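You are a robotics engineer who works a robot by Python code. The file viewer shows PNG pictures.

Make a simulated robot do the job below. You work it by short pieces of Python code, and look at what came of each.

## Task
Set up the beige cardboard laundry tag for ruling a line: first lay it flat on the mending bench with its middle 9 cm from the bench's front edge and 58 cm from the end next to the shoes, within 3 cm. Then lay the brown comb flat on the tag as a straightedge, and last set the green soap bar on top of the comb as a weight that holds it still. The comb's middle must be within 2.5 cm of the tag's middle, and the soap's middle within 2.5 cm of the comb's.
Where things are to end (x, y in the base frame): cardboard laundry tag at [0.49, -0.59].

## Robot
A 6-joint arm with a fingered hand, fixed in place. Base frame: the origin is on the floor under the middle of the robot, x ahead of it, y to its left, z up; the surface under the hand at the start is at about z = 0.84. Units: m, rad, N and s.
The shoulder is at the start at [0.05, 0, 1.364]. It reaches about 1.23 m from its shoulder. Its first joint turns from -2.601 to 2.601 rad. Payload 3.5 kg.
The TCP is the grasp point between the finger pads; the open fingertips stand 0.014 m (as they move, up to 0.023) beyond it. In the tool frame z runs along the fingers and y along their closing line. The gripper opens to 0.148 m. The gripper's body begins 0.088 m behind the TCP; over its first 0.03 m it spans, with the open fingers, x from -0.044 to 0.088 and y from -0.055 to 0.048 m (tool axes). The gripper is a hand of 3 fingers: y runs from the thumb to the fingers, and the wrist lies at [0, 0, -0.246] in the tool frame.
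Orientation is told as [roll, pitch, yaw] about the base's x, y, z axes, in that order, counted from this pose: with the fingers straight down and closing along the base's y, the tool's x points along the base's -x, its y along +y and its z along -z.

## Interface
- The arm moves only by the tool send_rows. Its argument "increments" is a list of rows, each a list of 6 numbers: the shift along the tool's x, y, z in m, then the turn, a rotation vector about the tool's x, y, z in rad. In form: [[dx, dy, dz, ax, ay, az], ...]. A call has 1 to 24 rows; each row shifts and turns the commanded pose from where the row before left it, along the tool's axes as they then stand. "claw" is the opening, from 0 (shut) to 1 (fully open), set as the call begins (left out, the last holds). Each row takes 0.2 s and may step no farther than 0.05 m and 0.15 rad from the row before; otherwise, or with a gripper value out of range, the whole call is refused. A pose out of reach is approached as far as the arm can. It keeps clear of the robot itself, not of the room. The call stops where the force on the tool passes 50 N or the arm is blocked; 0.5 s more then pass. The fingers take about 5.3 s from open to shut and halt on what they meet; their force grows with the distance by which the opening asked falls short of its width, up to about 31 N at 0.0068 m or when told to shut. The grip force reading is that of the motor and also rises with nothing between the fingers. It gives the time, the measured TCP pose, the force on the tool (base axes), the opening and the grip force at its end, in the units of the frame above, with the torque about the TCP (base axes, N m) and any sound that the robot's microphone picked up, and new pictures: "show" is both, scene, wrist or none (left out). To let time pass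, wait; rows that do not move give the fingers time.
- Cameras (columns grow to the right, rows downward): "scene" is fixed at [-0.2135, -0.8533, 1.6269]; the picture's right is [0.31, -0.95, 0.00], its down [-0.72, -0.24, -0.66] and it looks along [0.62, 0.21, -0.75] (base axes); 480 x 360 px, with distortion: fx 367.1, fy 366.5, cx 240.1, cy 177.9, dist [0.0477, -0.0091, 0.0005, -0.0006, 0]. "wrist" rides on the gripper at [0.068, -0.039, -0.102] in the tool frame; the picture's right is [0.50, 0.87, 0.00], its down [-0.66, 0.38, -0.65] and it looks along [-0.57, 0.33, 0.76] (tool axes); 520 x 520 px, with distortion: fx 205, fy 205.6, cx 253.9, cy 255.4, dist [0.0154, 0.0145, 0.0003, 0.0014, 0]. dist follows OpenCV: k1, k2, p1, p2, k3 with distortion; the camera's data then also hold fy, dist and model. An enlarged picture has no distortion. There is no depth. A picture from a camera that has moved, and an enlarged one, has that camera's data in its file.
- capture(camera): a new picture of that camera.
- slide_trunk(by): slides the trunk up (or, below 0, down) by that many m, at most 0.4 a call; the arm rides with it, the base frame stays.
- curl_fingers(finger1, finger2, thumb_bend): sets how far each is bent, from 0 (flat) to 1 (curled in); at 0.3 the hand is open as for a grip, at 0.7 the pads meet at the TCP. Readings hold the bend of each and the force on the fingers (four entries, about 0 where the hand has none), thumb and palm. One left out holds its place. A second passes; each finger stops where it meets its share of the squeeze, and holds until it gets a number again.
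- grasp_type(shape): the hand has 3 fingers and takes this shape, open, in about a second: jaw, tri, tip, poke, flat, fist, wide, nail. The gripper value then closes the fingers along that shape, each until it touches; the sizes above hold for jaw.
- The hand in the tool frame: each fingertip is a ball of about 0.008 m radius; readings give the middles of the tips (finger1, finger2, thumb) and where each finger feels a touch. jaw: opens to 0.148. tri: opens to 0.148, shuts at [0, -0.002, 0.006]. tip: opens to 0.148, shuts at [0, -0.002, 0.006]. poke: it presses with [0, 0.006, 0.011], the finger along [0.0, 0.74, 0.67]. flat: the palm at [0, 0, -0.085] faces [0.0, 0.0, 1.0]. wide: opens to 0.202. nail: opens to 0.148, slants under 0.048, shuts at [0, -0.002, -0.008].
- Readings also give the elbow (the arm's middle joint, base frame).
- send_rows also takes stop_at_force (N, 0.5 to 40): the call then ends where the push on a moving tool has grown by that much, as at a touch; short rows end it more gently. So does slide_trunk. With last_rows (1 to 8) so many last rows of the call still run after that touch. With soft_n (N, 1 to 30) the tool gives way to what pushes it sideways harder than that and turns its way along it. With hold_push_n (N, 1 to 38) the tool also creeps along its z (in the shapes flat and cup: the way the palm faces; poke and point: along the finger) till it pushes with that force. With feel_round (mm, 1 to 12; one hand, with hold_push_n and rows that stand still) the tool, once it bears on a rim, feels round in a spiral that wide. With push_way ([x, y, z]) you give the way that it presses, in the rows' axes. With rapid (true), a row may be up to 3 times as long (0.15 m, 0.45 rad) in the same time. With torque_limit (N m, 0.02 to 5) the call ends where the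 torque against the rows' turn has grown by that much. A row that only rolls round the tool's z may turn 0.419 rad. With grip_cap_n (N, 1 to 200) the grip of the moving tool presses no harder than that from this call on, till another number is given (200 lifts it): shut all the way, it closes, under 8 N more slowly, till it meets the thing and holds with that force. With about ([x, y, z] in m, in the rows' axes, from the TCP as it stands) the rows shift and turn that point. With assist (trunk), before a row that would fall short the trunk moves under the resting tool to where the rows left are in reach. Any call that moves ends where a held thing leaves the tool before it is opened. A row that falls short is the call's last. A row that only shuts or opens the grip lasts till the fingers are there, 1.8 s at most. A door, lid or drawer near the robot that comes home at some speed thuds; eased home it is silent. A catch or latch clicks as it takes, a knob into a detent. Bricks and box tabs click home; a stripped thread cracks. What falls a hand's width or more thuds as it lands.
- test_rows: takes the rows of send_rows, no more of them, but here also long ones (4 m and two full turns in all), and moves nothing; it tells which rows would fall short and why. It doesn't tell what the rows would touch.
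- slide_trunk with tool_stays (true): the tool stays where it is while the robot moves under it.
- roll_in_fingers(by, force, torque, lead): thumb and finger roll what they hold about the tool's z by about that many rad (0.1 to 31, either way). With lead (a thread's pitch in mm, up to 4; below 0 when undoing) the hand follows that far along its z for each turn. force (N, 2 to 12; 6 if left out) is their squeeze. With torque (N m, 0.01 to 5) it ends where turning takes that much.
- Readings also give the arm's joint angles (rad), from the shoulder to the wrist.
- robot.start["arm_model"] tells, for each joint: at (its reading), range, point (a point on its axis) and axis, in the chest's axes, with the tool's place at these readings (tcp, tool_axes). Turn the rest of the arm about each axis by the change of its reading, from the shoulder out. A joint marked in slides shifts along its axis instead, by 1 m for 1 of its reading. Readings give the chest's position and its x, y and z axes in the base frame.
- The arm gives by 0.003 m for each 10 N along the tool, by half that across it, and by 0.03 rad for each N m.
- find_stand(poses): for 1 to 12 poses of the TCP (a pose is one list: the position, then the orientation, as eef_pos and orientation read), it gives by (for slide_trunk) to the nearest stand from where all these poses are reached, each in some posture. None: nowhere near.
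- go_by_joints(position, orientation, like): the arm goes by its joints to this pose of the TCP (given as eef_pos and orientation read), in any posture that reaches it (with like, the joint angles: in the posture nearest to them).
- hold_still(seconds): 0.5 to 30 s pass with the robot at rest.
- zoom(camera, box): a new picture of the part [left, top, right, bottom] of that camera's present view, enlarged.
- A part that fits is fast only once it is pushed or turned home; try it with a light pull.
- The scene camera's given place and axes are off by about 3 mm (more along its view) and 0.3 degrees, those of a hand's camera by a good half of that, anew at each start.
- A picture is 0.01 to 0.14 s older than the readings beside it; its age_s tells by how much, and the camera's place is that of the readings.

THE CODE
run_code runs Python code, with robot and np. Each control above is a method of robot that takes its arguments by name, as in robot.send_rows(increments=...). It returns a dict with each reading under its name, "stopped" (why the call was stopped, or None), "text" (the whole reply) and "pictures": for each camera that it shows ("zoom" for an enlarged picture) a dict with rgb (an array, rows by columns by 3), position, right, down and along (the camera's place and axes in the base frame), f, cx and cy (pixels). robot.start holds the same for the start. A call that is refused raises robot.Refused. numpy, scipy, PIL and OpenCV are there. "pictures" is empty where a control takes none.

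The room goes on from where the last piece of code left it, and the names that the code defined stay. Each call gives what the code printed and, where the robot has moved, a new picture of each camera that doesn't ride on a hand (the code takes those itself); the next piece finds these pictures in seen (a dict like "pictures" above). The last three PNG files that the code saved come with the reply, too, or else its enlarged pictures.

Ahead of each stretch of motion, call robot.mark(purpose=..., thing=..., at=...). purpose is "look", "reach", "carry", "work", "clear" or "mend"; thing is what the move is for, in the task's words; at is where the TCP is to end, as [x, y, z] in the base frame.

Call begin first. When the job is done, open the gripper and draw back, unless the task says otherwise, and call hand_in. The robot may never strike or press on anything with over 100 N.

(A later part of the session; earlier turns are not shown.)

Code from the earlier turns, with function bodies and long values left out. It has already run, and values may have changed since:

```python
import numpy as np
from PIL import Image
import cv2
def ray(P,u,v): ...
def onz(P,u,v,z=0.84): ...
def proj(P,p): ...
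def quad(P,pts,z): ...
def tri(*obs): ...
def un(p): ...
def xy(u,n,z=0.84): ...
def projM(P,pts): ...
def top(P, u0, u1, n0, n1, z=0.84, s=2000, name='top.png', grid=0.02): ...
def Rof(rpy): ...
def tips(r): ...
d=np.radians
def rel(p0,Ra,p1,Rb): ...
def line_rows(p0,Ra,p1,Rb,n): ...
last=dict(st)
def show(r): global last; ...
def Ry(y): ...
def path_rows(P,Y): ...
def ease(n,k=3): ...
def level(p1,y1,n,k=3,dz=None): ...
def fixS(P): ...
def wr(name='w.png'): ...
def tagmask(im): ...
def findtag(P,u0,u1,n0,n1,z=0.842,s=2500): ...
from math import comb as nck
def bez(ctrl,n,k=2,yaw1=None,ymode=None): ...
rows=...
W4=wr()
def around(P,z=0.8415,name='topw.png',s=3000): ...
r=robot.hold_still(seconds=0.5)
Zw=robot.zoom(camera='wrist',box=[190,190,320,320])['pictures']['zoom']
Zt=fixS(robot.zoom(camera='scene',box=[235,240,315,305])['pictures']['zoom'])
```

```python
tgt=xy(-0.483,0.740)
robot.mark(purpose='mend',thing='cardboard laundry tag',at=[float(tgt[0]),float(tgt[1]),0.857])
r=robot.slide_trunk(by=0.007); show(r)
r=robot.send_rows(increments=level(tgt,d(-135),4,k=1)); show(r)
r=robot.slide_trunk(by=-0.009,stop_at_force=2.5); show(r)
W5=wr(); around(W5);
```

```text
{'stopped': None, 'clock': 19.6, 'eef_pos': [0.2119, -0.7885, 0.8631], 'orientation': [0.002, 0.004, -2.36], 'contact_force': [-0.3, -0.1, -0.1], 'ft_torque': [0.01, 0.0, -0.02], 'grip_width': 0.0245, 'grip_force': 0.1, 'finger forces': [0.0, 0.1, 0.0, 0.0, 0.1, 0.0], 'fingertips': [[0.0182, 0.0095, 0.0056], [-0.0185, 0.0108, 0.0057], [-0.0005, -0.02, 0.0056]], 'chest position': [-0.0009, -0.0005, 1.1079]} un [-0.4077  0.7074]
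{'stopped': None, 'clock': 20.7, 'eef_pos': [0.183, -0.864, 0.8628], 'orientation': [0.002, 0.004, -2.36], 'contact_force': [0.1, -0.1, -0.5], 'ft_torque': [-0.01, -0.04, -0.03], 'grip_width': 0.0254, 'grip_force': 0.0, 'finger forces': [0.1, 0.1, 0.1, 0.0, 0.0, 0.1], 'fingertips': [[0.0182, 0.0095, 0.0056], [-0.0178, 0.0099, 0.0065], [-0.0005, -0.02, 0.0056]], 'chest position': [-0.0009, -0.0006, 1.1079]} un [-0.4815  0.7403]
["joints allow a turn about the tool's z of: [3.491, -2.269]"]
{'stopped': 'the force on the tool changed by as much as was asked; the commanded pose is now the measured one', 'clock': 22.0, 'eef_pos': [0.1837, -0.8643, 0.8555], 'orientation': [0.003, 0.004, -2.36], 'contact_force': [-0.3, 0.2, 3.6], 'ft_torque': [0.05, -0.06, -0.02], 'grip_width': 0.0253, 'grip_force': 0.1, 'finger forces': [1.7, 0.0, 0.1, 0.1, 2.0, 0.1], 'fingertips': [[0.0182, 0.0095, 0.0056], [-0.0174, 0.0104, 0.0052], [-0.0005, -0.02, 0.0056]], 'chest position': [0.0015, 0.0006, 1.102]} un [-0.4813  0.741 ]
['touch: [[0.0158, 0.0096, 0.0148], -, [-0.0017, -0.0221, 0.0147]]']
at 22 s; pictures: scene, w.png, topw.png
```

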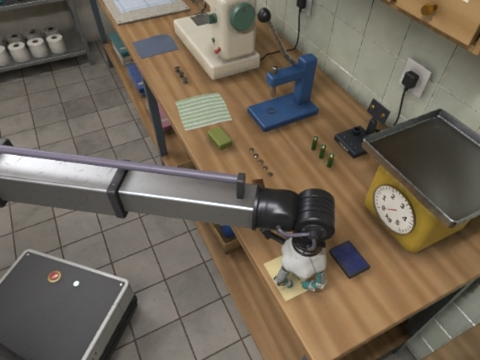

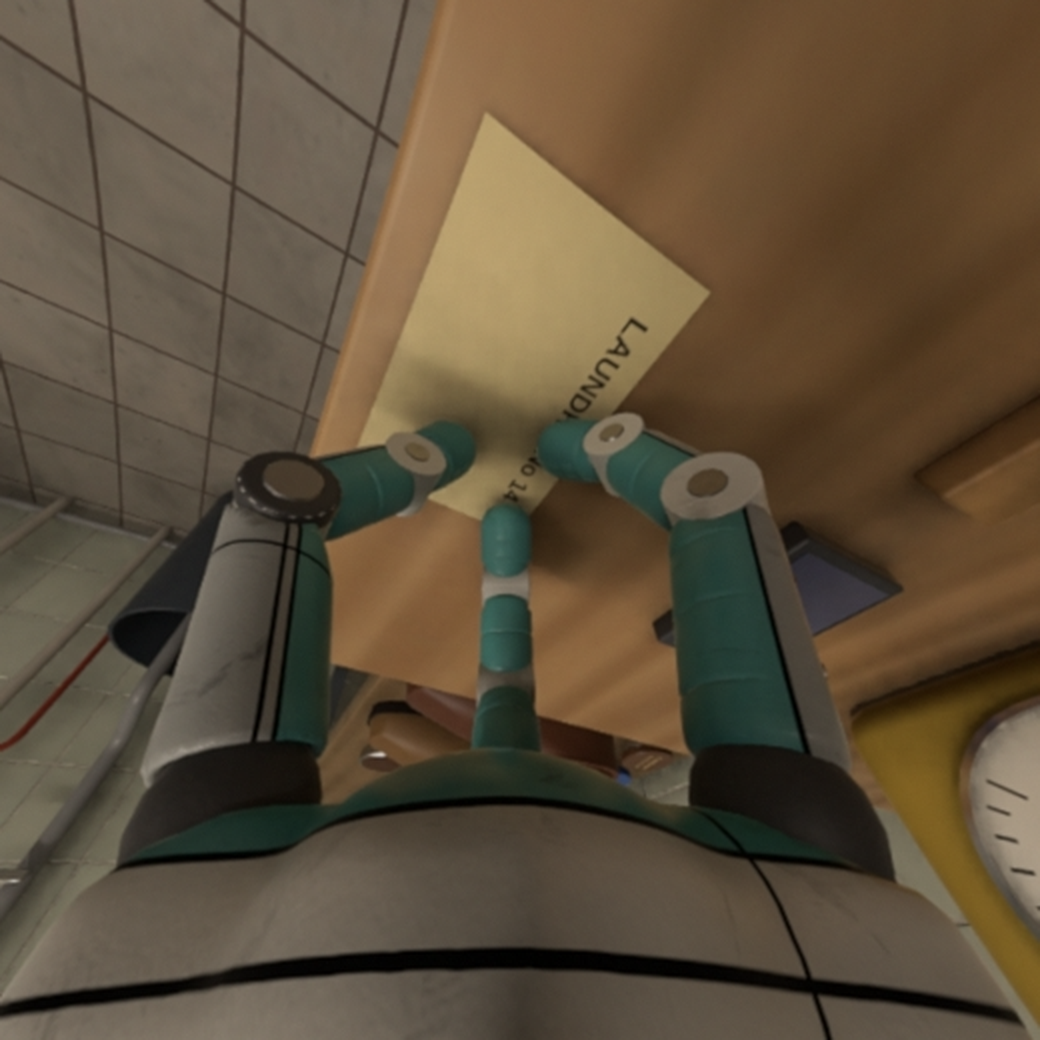

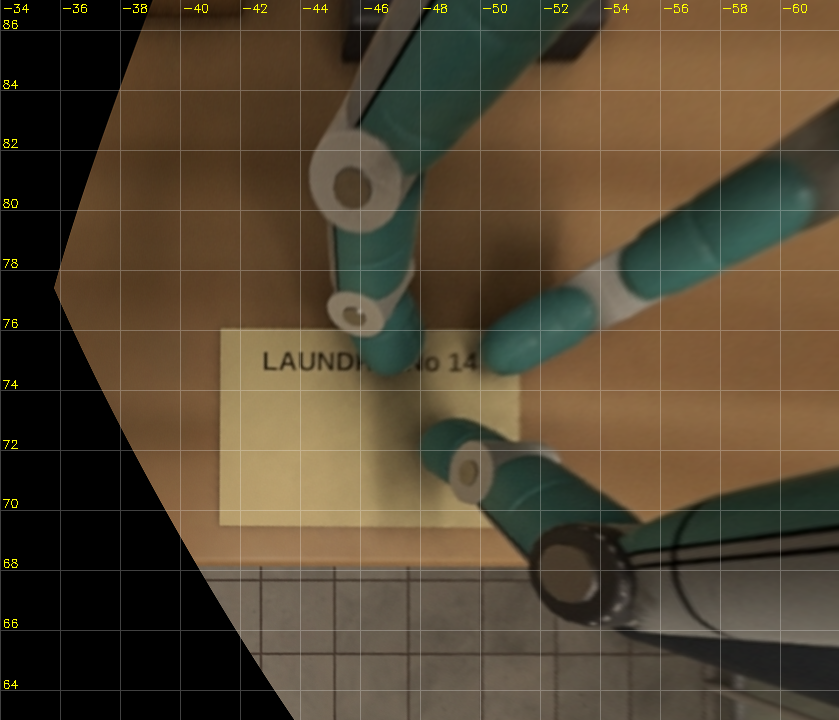

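```python
def way(pts,yaws=None):
    p0=np.array(last['eef_pos']); y0=last['orientation'][2]
    return path_rows([p0]+[xy(u,n,p0[2]) for u,n in pts],[y0]+(list(yaws) if yaws is not None else [y0]*len(pts)))
rows=way([(-0.467,0.730),(-0.440,0.718),(-0.403,0.713),(-0.361,0.713),(-0.322,0.713),(-0.30,0.713)])
print(robot.test_rows(increments=rows)['text'])
robot.mark(purpose='carry',thing='cardboard laundry tag',at=[0.50,-0.60,0.856])
r=robot.send_rows(increments=rows); show(r)
W6=wr(); around(W6);
```

```text
every row is in reach
fingertips at the last pose, as now bent (base frame): [[0.311, -0.711, 0.851], [0.286, -0.736, 0.852], [0.277, -0.702, 0.851]]
{'stopped': None, 'clock': 23.6, 'eef_pos': [0.2926, -0.7153, 0.8574], 'orientation': [0.003, 0.002, -2.36], 'contact_force': [-0.1, -0.1, 1.9], 'ft_torque': [0.0, -0.06, 0.01], 'grip_width': 0.0258, 'grip_force': 0.1, 'finger forces': [2.3, 0.1, 0.0, 0.0, 0.0, 0.0], 'fingertips': [[0.0168, 0.0104, 0.0056], [-0.0174, 0.0104, 0.0052], [-0.0005, -0.02, 0.0056]], 'chest position': [0.0014, 0.0005, 1.1021]} un [-0.2989  0.7127]
['touch: [[0.017, 0.008, 0.015], -, -]', "joints allow a turn about the tool's z of: [3.316, -2.443]"]
at 24 s; pictures: scene, w.png, topw.png
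```

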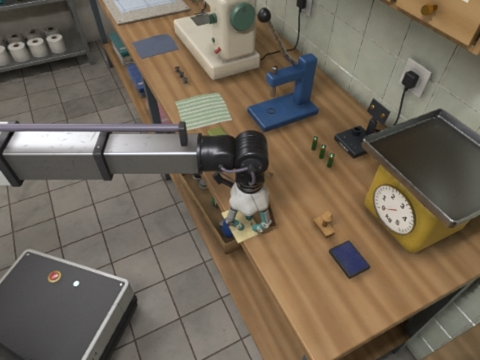

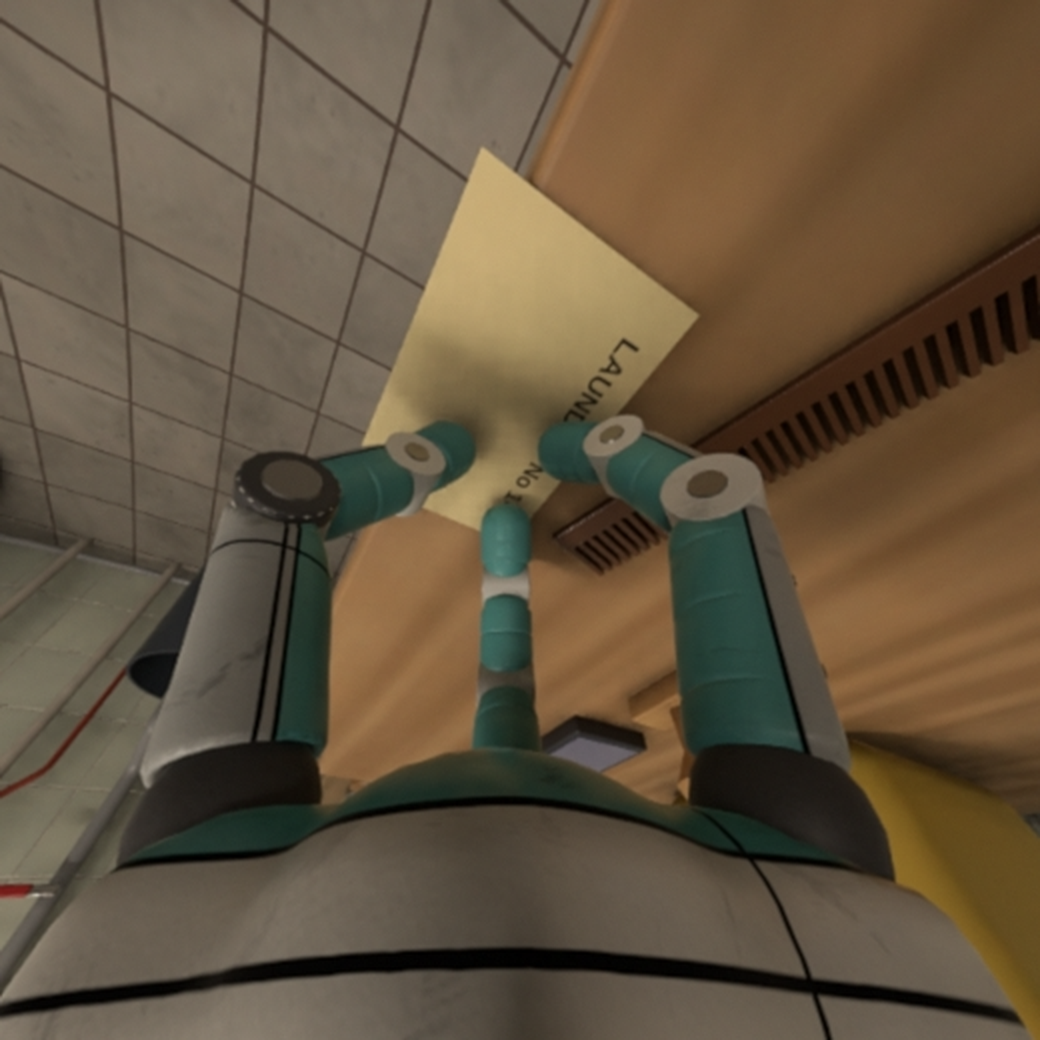

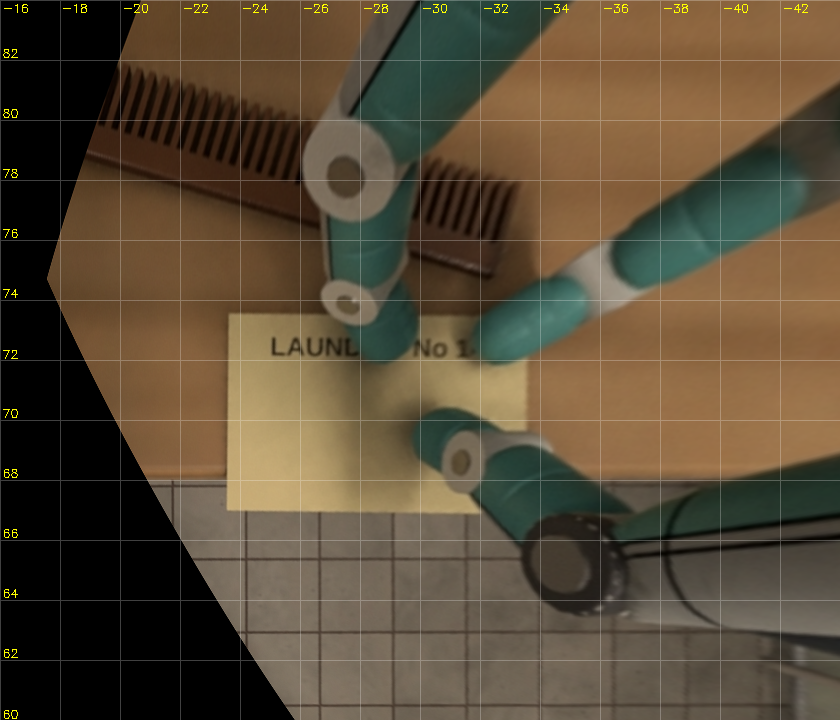

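```python
rows,P=bez([(-0.21,0.720),(-0.086,0.777)],8,k=2)
print([un(p).round(3).tolist() for p in P])
print(robot.test_rows(increments=rows)['text'])
robot.mark(purpose='carry',thing='cardboard laundry tag',at=[float(v) for v in P[-1]])
r=robot.send_rows(increments=rows); show(r)
W7=wr(); around(W7);
```

```text
[[-0.299, 0.713], [-0.287, 0.714], [-0.262, 0.718], [-0.226, 0.726], [-0.19, 0.736], [-0.155, 0.748], [-0.12, 0.762], [-0.097, 0.772], [-0.086, 0.777]]
every row is in reach
fingertips at the last pose, as now bent (base frame): [[0.507, -0.607, 0.852], [0.482, -0.631, 0.853], [0.473, -0.597, 0.852]]
{'stopped': None, 'clock': 25.6, 'eef_pos': [0.4873, -0.6106, 0.8574], 'orientation': [0.001, 0.002, -2.362], 'contact_force': [0.7, 0.0, 1.0], 'ft_torque': [0.0, -0.05, -0.01], 'grip_width': 0.0259, 'grip_force': 4.4, 'finger forces': [1.9, 0.0, 0.0, 0.1, 0.1, 0.0], 'fingertips': [[0.0182, 0.0093, 0.0059], [-0.0174, 0.0104, 0.0052], [-0.0005, -0.02, 0.0056]], 'chest position': [0.0015, 0.0005, 1.1021]} un [-0.0872  0.7763]
['touch: [[0.0176, 0.0101, 0.0146], -, -]', "joints allow a turn about the tool's z of: [3.142, -2.793]"]
at 26 s; pictures: scene, w.png, topw.png
```

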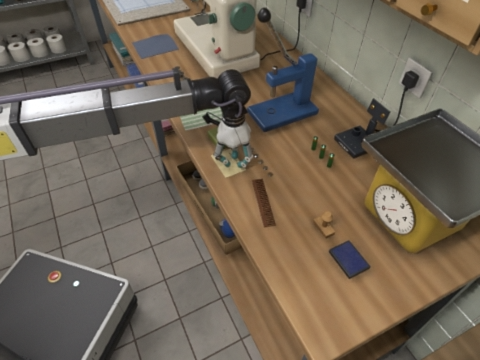

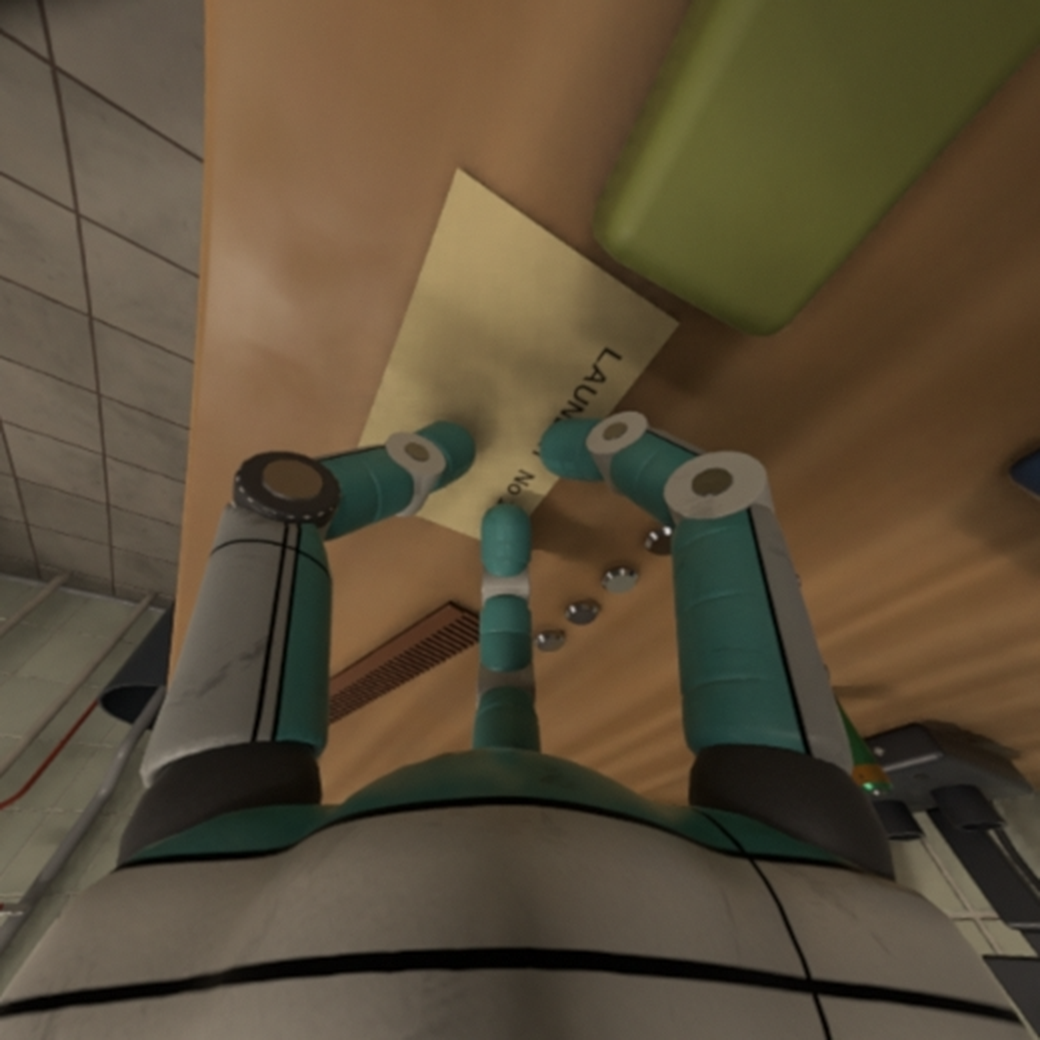

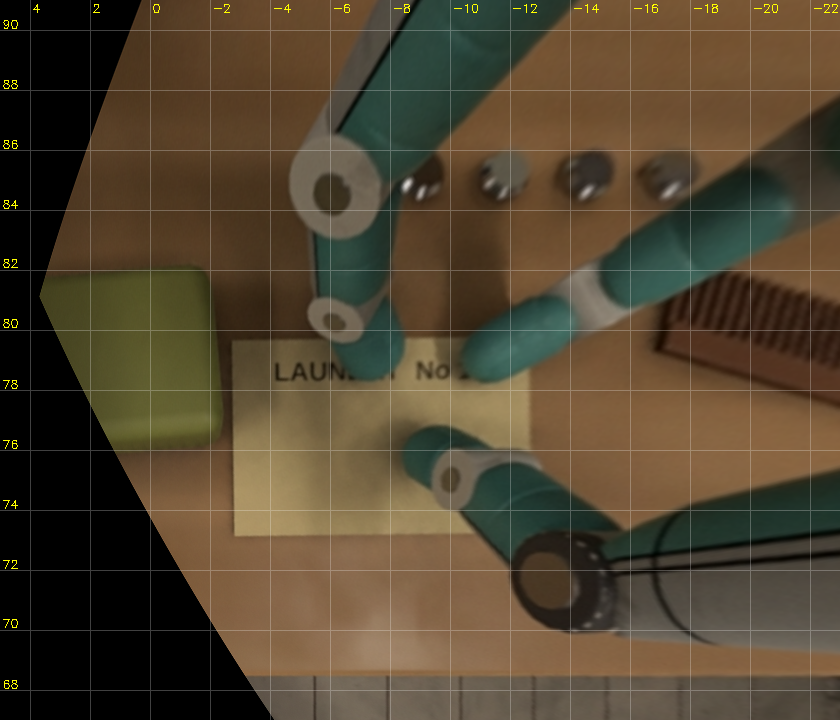

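```python
p=last['eef_pos']
robot.mark(purpose='clear',thing='cardboard laundry tag',at=[p[0],p[1],0.902])
r=robot.slide_trunk(by=0.045); show(r)
robot.mark(purpose='reach',thing='brown comb',at=[0.378,-0.732,0.855])
r=robot.grasp_type(shape='nail'); show(r); print(r['text'])
W8=wr(); top(W8,-0.36,0.04,0.66,0.90,z=0.844,s=3000,name='topw.png');
```

```text
{'stopped': None, 'clock': 26.7, 'eef_pos': [0.4876, -0.6115, 0.9009], 'orientation': [0.001, 0.005, -2.359], 'contact_force': [-0.1, 0.6, -0.3], 'ft_torque': [-0.02, -0.03, -0.03], 'grip_width': 0.0226, 'grip_force': 0.0, 'finger forces': [0.0, 0.0, 0.0, 0.0, 0.0, 0.0], 'fingertips': [[0.0182, 0.0093, 0.0059], [-0.0174, 0.0099, 0.0056], [-0.0005, -0.02, 0.0056]], 'chest position': [-0.0002, -0.0013, 1.148]} un [-0.0876  0.7772]
{'stopped': None, 'clock': 27.6, 'eef_pos': [0.4875, -0.6115, 0.9008], 'orientation': [0.001, 0.005, -2.359], 'contact_force': [-0.7, -0.3, -0.1], 'ft_torque': [0.01, -0.03, 0.0], 'grip_width': 0.1391, 'grip_force': 0.1, 'finger forces': [0.0, 0.1, 0.0, 0.0, 0.0, 0.0], 'fingertips': [[0.0697, 0.0403, 0.0074], [-0.0705, 0.0406, 0.0074], [0.0004, -0.0818, 0.0059]], 'chest position': [-0.0002, -0.0013, 1.148]} un [-0.0877  0.7771]
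clock: 27.6
eef_pos: [0.4875, -0.6115, 0.9008]
orientation: [0.001, 0.005, -2.359]
contact_force: [-0.7, -0.3, -0.1]
ft_torque: [0.01, -0.03, 0.0]
grip_width: 0.1391
grip_force: 0.1
shape: nail
bend: [0.31, 0.3, 0.33]
finger forces: [0.0, 0.1, 0.0, 0.0, 0.0, 0.0]
fingertips: [[0.0697, 0.0403, 0.0074], [-0.0705, 0.0406, 0.0074], [0.0004, -0.0818, 0.0059]]
joint angles: [0.951, 0.0, 0.155, 0.157, 0.003, -1.569, -0.161]
elbow: [0.4315, -0.5265, 1.1465]
trunk travel left (down, up): [-0.662, 0.308]
chest position: [-0.0002, -0.0013, 1.148]
chest axes: [[1.0, 0.0, 0.0], [0.0, 1.0, 0.0001], [0.0, -0.0001, 1.0]]
at 28 s; pictures: scene, w.png, topw.png
```

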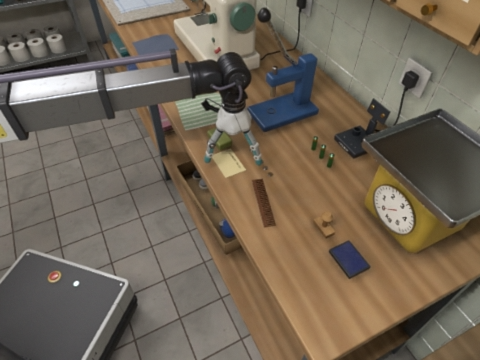

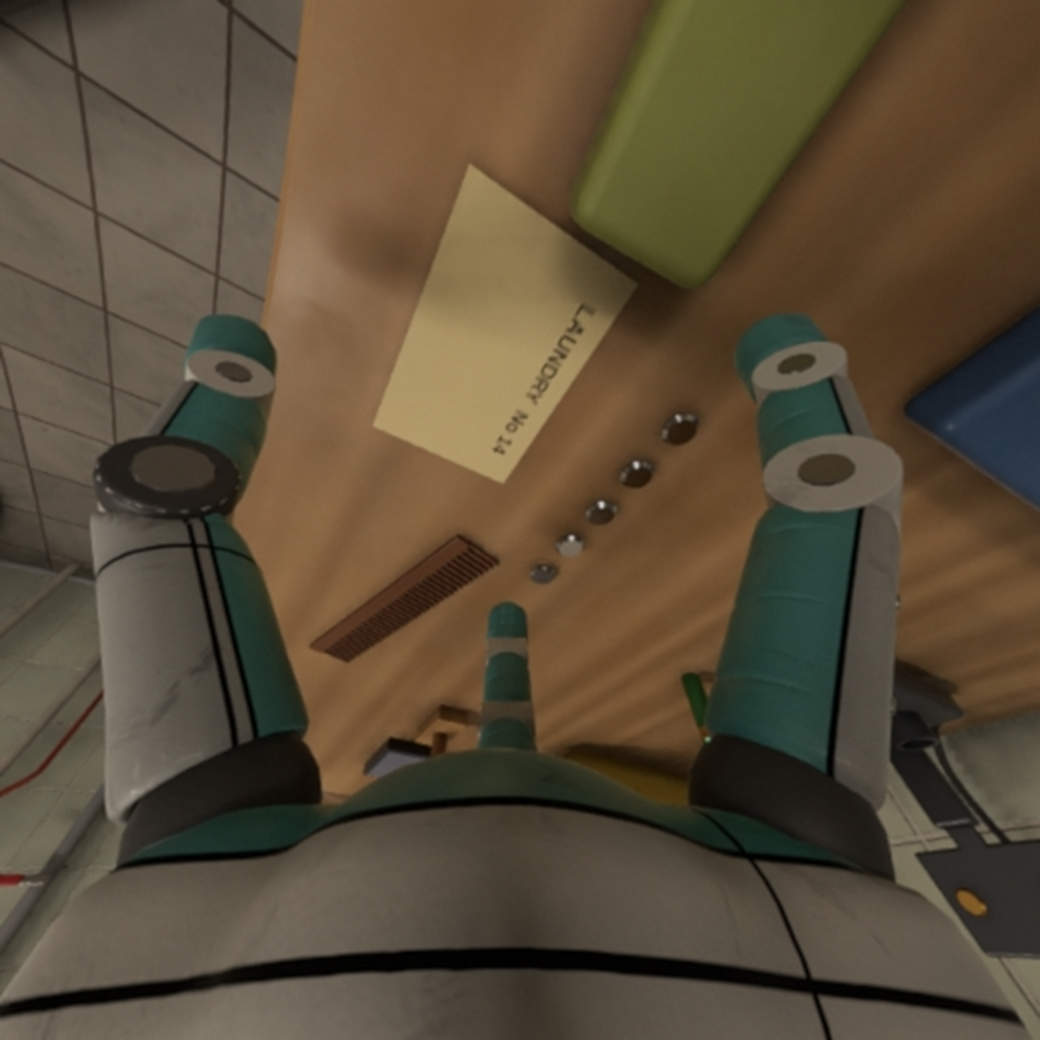

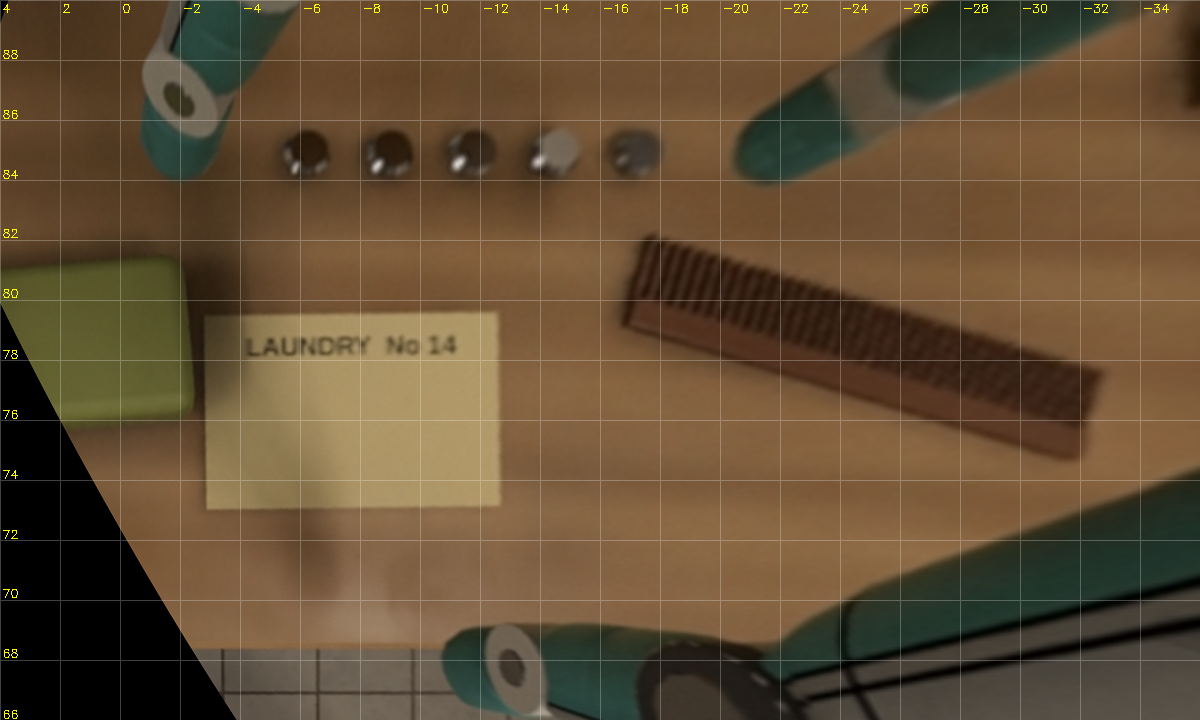

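```python
cm=xy(-0.2485,0.7835); yc=d(-151.9); ty=Ry(yc)[:,1]
tgt=cm+ty*0.009
robot.mark(purpose='reach',thing='brown comb',at=[float(tgt[0]),float(tgt[1]),0.855])
r=robot.send_rows(increments=level(tgt,yc,14,k=3),claw=0.060/0.148); show(r); print(r['bend'])
W9=wr(); around(W9,z=0.844);
Zt=fixS(robot.zoom(camera='scene',box=[225,160,305,230])['pictures']['zoom']); Image.fromarray(Zt['rgb']).resize((960,716),Image.LANCZOS).save('z.png')
```

```text
{'stopped': None, 'clock': 30.8, 'eef_pos': [0.3822, -0.738, 0.902], 'orientation': [0.003, 0.007, -2.65], 'contact_force': [-0.2, -0.3, 0.1], 'ft_torque': [-0.01, 0.02, 0.01], 'grip_width': 0.0588, 'grip_force': 0.0, 'finger forces': [0.0, 0.1, 0.0, 0.1, 0.0, 0.0], 'fingertips': [[0.0322, 0.0186, -0.0012], [-0.032, 0.0196, -0.0008], [-0.0012, -0.0384, -0.0015]], 'chest position': [-0.0002, -0.0013, 1.1483]} un [-0.2516  0.7921]
["joints allow a turn about the tool's z of: [2.967, -2.793]"]
[0.55, 0.56, 0.46]
at 31 s; pictures: scene, w.png, topw.png, z.png
```

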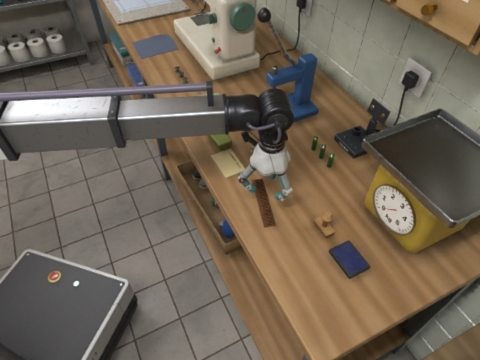

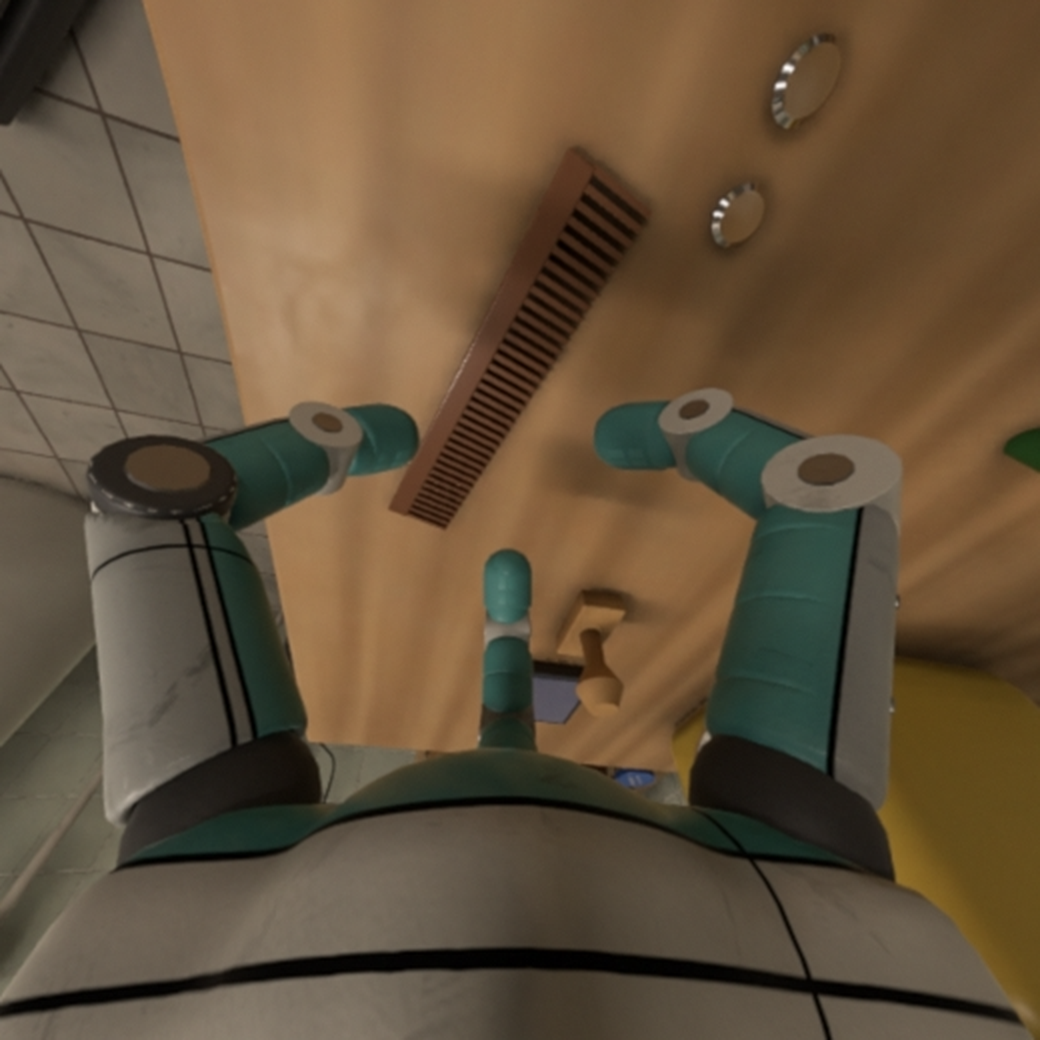

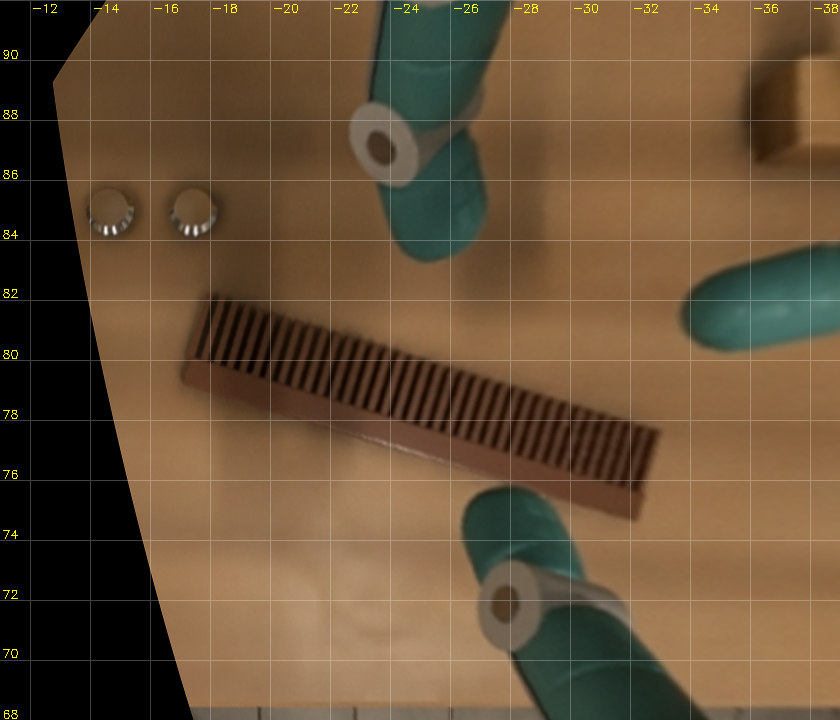

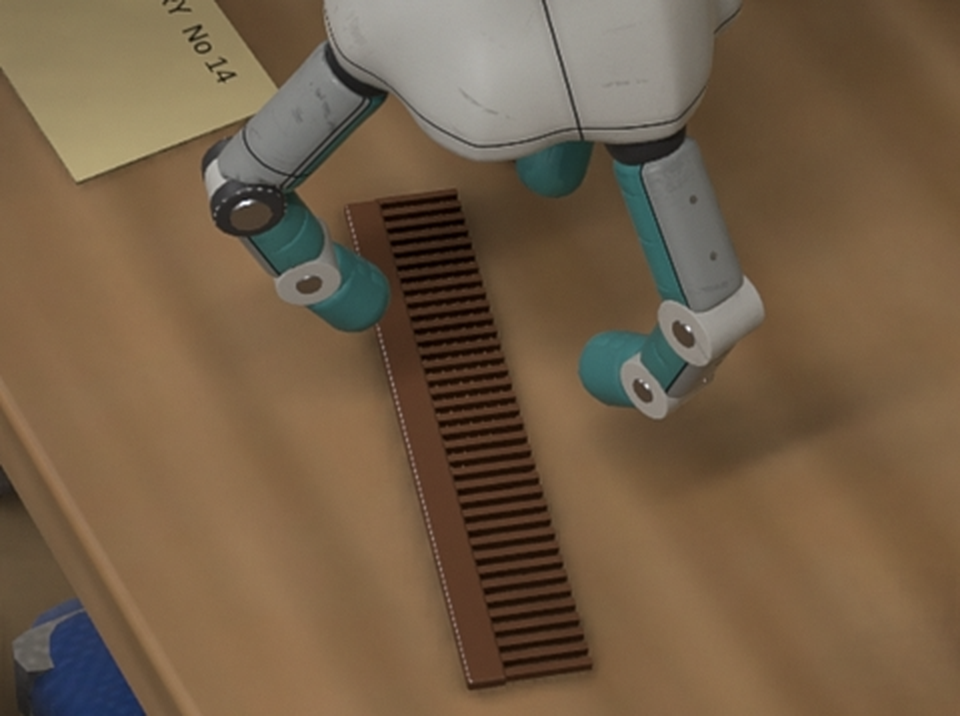

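```python
r=robot.slide_trunk(by=0.856-last['eef_pos'][2]); show(r)
def tooltop(P,z,name='topw.png',s=6000,hx=0.09,hy=0.06):
    p=np.array(last['eef_pos']);R=Ry(last['orientation'][2])
    xs=hx-np.arange(int(2*hx*s))/s; ys=hy-np.arange(int(2*hy*s))/s
    xx,yy=np.meshgrid(xs,ys); pts=np.array([p[0],p[1],z])+xx[...,None]*R[:,0]+yy[...,None]*R[:,1]
    a,b=projM(P,pts); im=cv2.remap(P['rgb'],a.astype('f4'),b.astype('f4'),cv2.INTER_CUBIC); im=np.clip(im*1.3,0,255).astype('u1'); ov=im.copy()
    for g in np.arange(-10,11)*0.01:
        c=int(round((hx-g)*s)); cv2.line(ov,(c,0),(c,9999),(255,255,255),1); cv2.putText(im,'%d'%round(g*100),(c+2,12),0,0.45,(255,255,0),1)
        c=int(round((hy-g)*s)); cv2.line(ov,(0,c),(9999,c),(255,255,255),1); cv2.putText(im,'%d'%round(g*100),(2,c-2),0,0.45,(255,255,0),1)
    im=cv2.addWeighted(im,0.8,ov,0.2,0)
    for t in last['fingertips']: cv2.circle(im,(int((hx-t[0])*s),int((hy-t[1])*s)),int(0.008*s),(255,0,0),1)
    Image.fromarray(im).save(name)
def wz(box=[130,110,380,360]):
    P=robot.zoom(camera='wrist',box=box)['pictures']['zoom']; Image.fromarray(P['rgb']).resize((1040,1040),Image.LANCZOS).save('zw.png'); return P
Zw=wz(); tooltop(Zw,0.844)
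```

```text
{'stopped': None, 'clock': 31.9, 'eef_pos': [0.3823, -0.7374, 0.8553], 'orientation': [0.003, 0.006, -2.649], 'contact_force': [0.4, 0.1, -0.3], 'ft_torque': [0.0, 0.03, -0.01], 'grip_width': 0.0588, 'grip_force': 0.0, 'finger forces': [0.0, 0.0, 0.0, 0.0, 0.1, 0.0], 'fingertips': [[0.0322, 0.0186, -0.0012], [-0.032, 0.0196, -0.0008], [-0.0012, -0.0384, -0.0015]], 'chest position': [-0.0003, -0.0008, 1.1016]} un [-0.2511  0.7917]
at 32 s; pictures: scene, zw.png, topw.png
```

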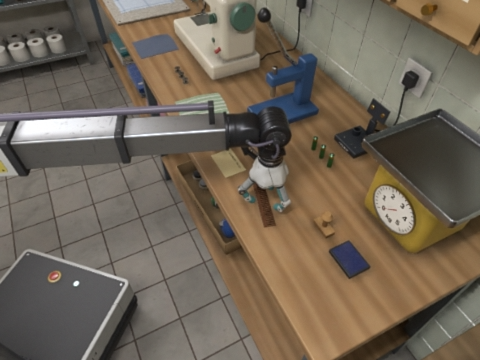

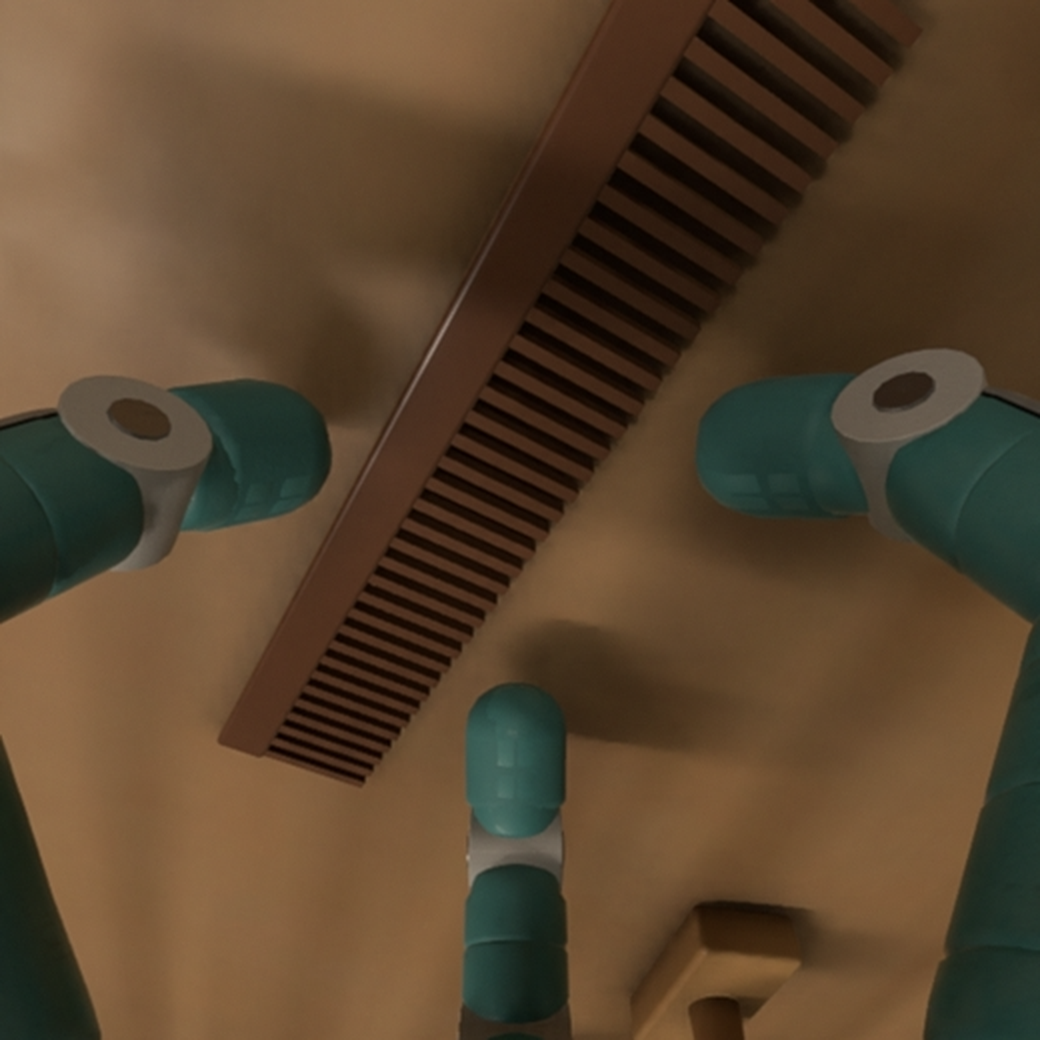

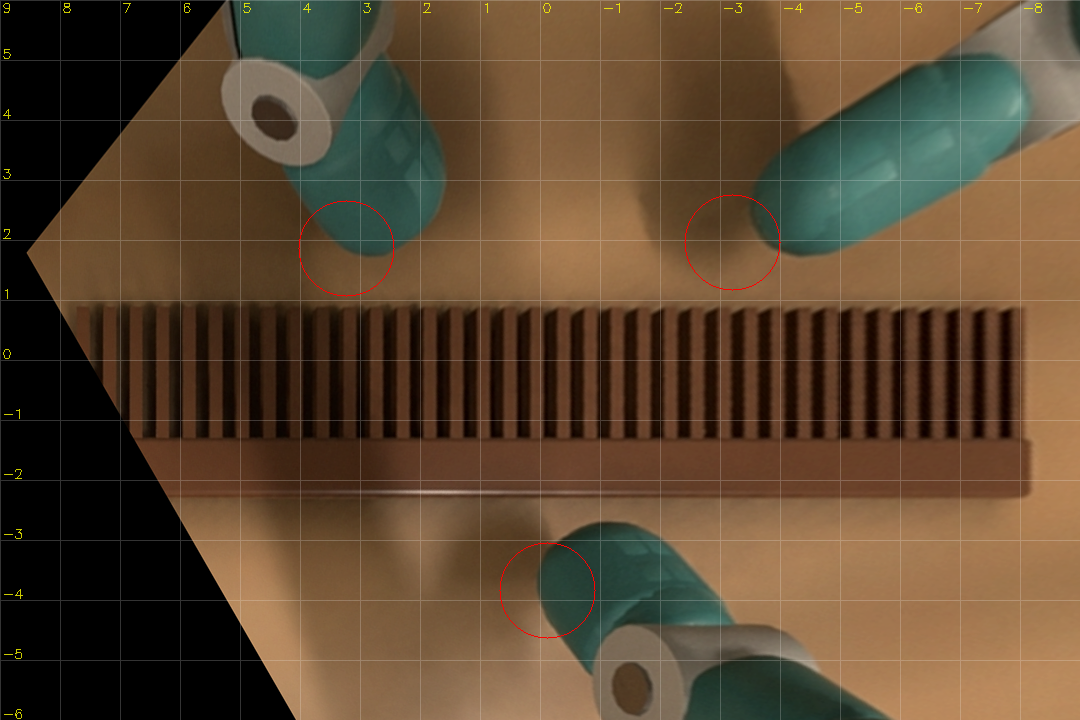

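```python
p=last['eef_pos']
robot.mark(purpose='reach',thing='brown comb',at=[p[0]+0.001,p[1]-0.002,0.843])
r=robot.send_rows(increments=[[-0.0005,0.002,0,0,0,0]],claw=0.053/0.148); show(r)
r=robot.slide_trunk(by=-0.016,stop_at_force=4); show(r)
Zw=wz(); tooltop(Zw,0.844)
```

```text
{'stopped': None, 'clock': 32.6, 'eef_pos': [0.3838, -0.7393, 0.8558], 'orientation': [0.003, 0.006, -2.649], 'contact_force': [0.5, -1.0, 0.2], 'ft_torque': [-0.01, 0.0, -0.01], 'grip_width': 0.0553, 'grip_force': 0.8, 'finger forces': [0.0, 0.0, 0.1, 0.0, 0.1, 0.1], 'fingertips': [[0.0257, 0.0158, -0.0056], [-0.026, 0.0152, -0.005], [0.0002, -0.0305, -0.0052]], 'chest position': [-0.0003, -0.0008, 1.1016]} un [-0.2514  0.7942]
["joints allow a turn about the tool's z of: [2.967, -2.793]"]
{'stopped': 'the force on the tool changed by as much as was asked; the commanded pose is now the measured one', 'clock': 34.2, 'eef_pos': [0.3828, -0.738, 0.8433], 'orientation': [0.001, 0.006, -2.649], 'contact_force': [-0.1, 0.4, 0.2], 'ft_torque': [0.03, 0.0, 0.01], 'grip_width': 0.0522, 'grip_force': 0.0, 'finger forces': [0.0, 0.0, 0.0, 0.1, 0.4, 0.1], 'fingertips': [[0.0301, 0.0174, -0.0047], [-0.0303, 0.017, -0.005], [-0.0007, -0.0337, -0.005]], 'chest position': [0.0, 0.0007, 1.0895]} un [-0.2512  0.7925]
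['touch: [-, -, [-0.0031, -0.0299, 0.0036]]']
at 34 s; pictures: scene, zw.png, topw.png
```

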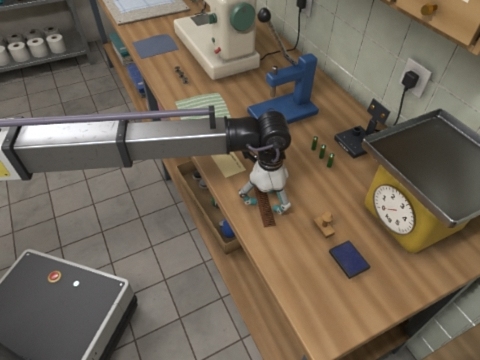

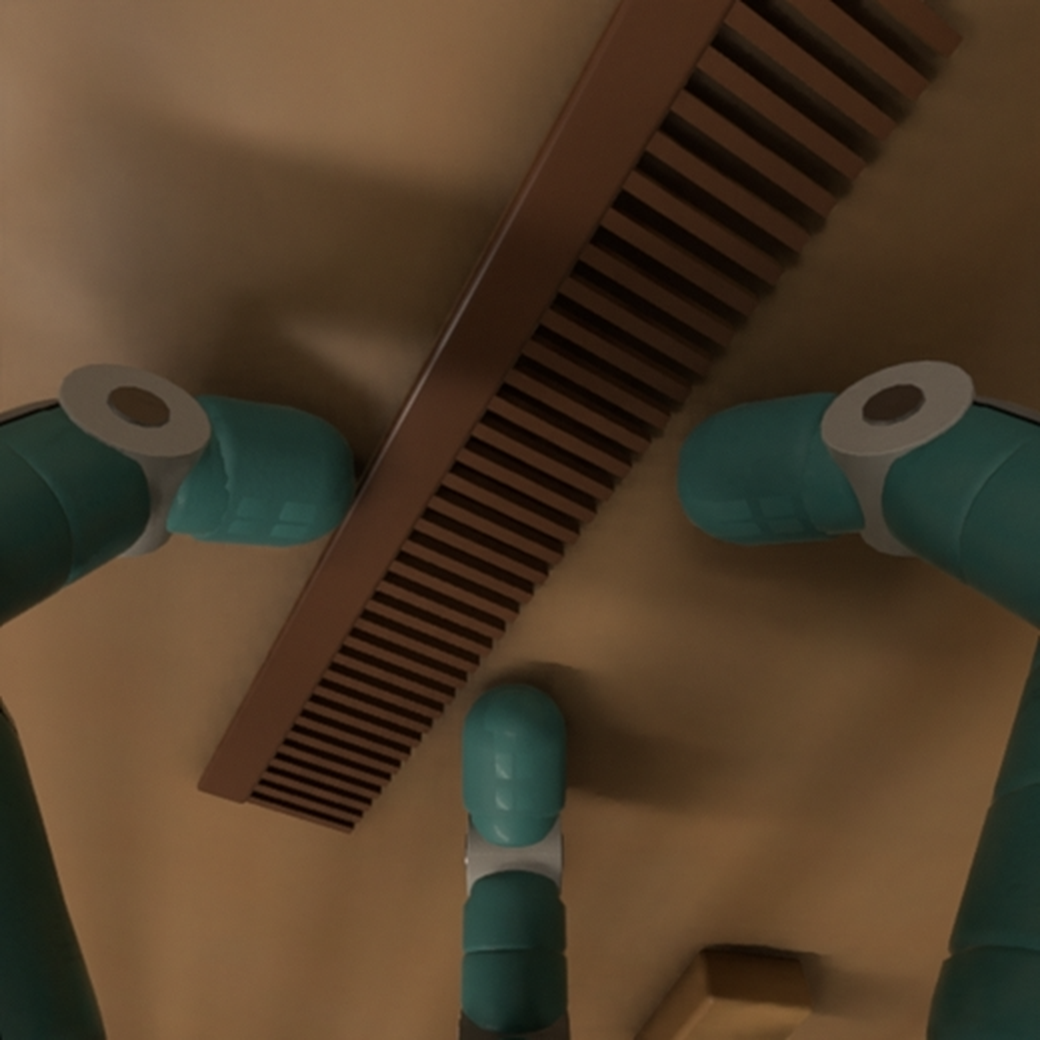

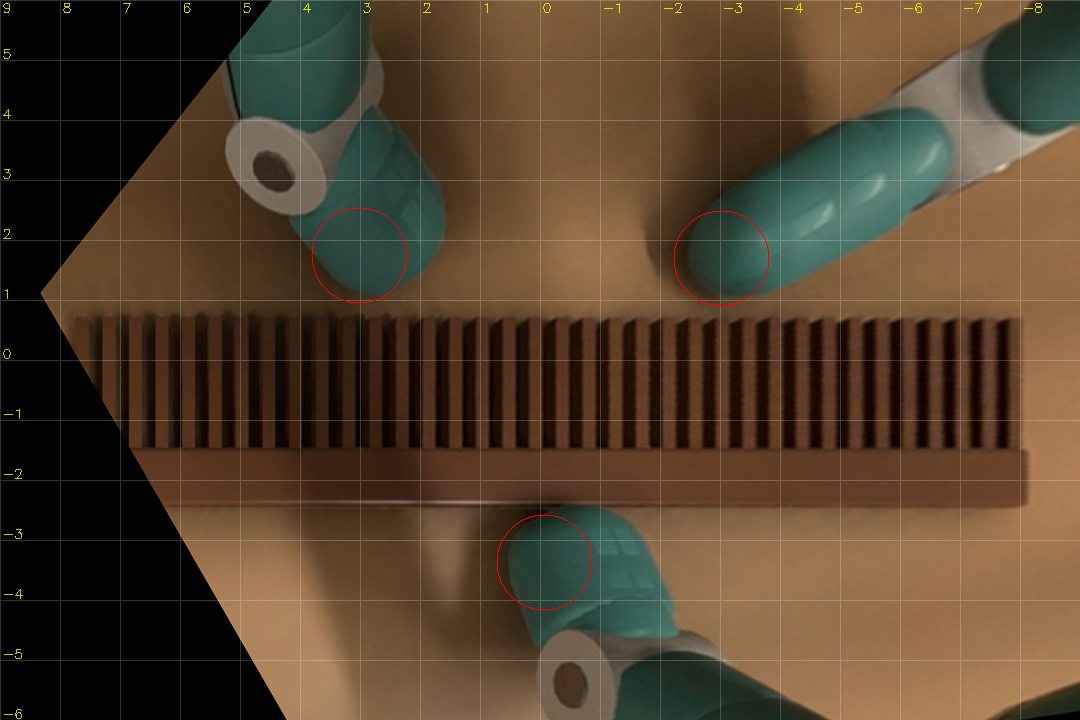

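```python
r=robot.send_rows(increments=[[0]*6],claw=0.047/0.148,grip_cap_n=5); show(r)
r=robot.slide_trunk(by=-0.0035); show(r)
Zw=wz(); tooltop(Zw,0.844)
```

```text
{'stopped': None, 'clock': 35.3, 'eef_pos': [0.3827, -0.7395, 0.8437], 'orientation': [0.003, 0.006, -2.649], 'contact_force': [0.9, 0.0, 0.5], 'ft_torque': [-0.01, 0.01, 0.01], 'grip_width': 0.0478, 'grip_force': 0.1, 'finger forces': [0.0, 0.0, 0.1, 0.0, 0.1, 0.0], 'fingertips': [[0.0271, 0.0158, -0.0075], [-0.0263, 0.0145, -0.0078], [0.0004, -0.0316, -0.0078]], 'chest position': [0.0001, 0.0005, 1.0895]} un [-0.2523  0.7935]
['mean force: [0.12, 0.1, 0.55]', "joints allow a turn about the tool's z of: [2.967, -2.793]"]
{'stopped': None, 'clock': 36.0, 'eef_pos': [0.3832, -0.7396, 0.8405], 'orientation': [0.003, 0.006, -2.649], 'contact_force': [-0.5, -0.3, 1.6], 'ft_torque': [0.03, -0.03, 0.0], 'grip_width': 0.0482, 'grip_force': 0.0, 'finger forces': [0.8, 0.3, 0.0, 0.0, 0.4, 0.0], 'fingertips': [[0.0271, 0.0158, -0.0075], [-0.0263, 0.0145, -0.0078], [0.0, -0.0316, -0.0077]], 'chest position': [-0.0005, 0.0006, 1.0866]} un [-0.252   0.7939]
['touch: [[0.024, 0.013, 0.0007], -, [-0.0014, -0.0294, -0.0002]]']
at 36 s; pictures: scene, zw.png, topw.png
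```

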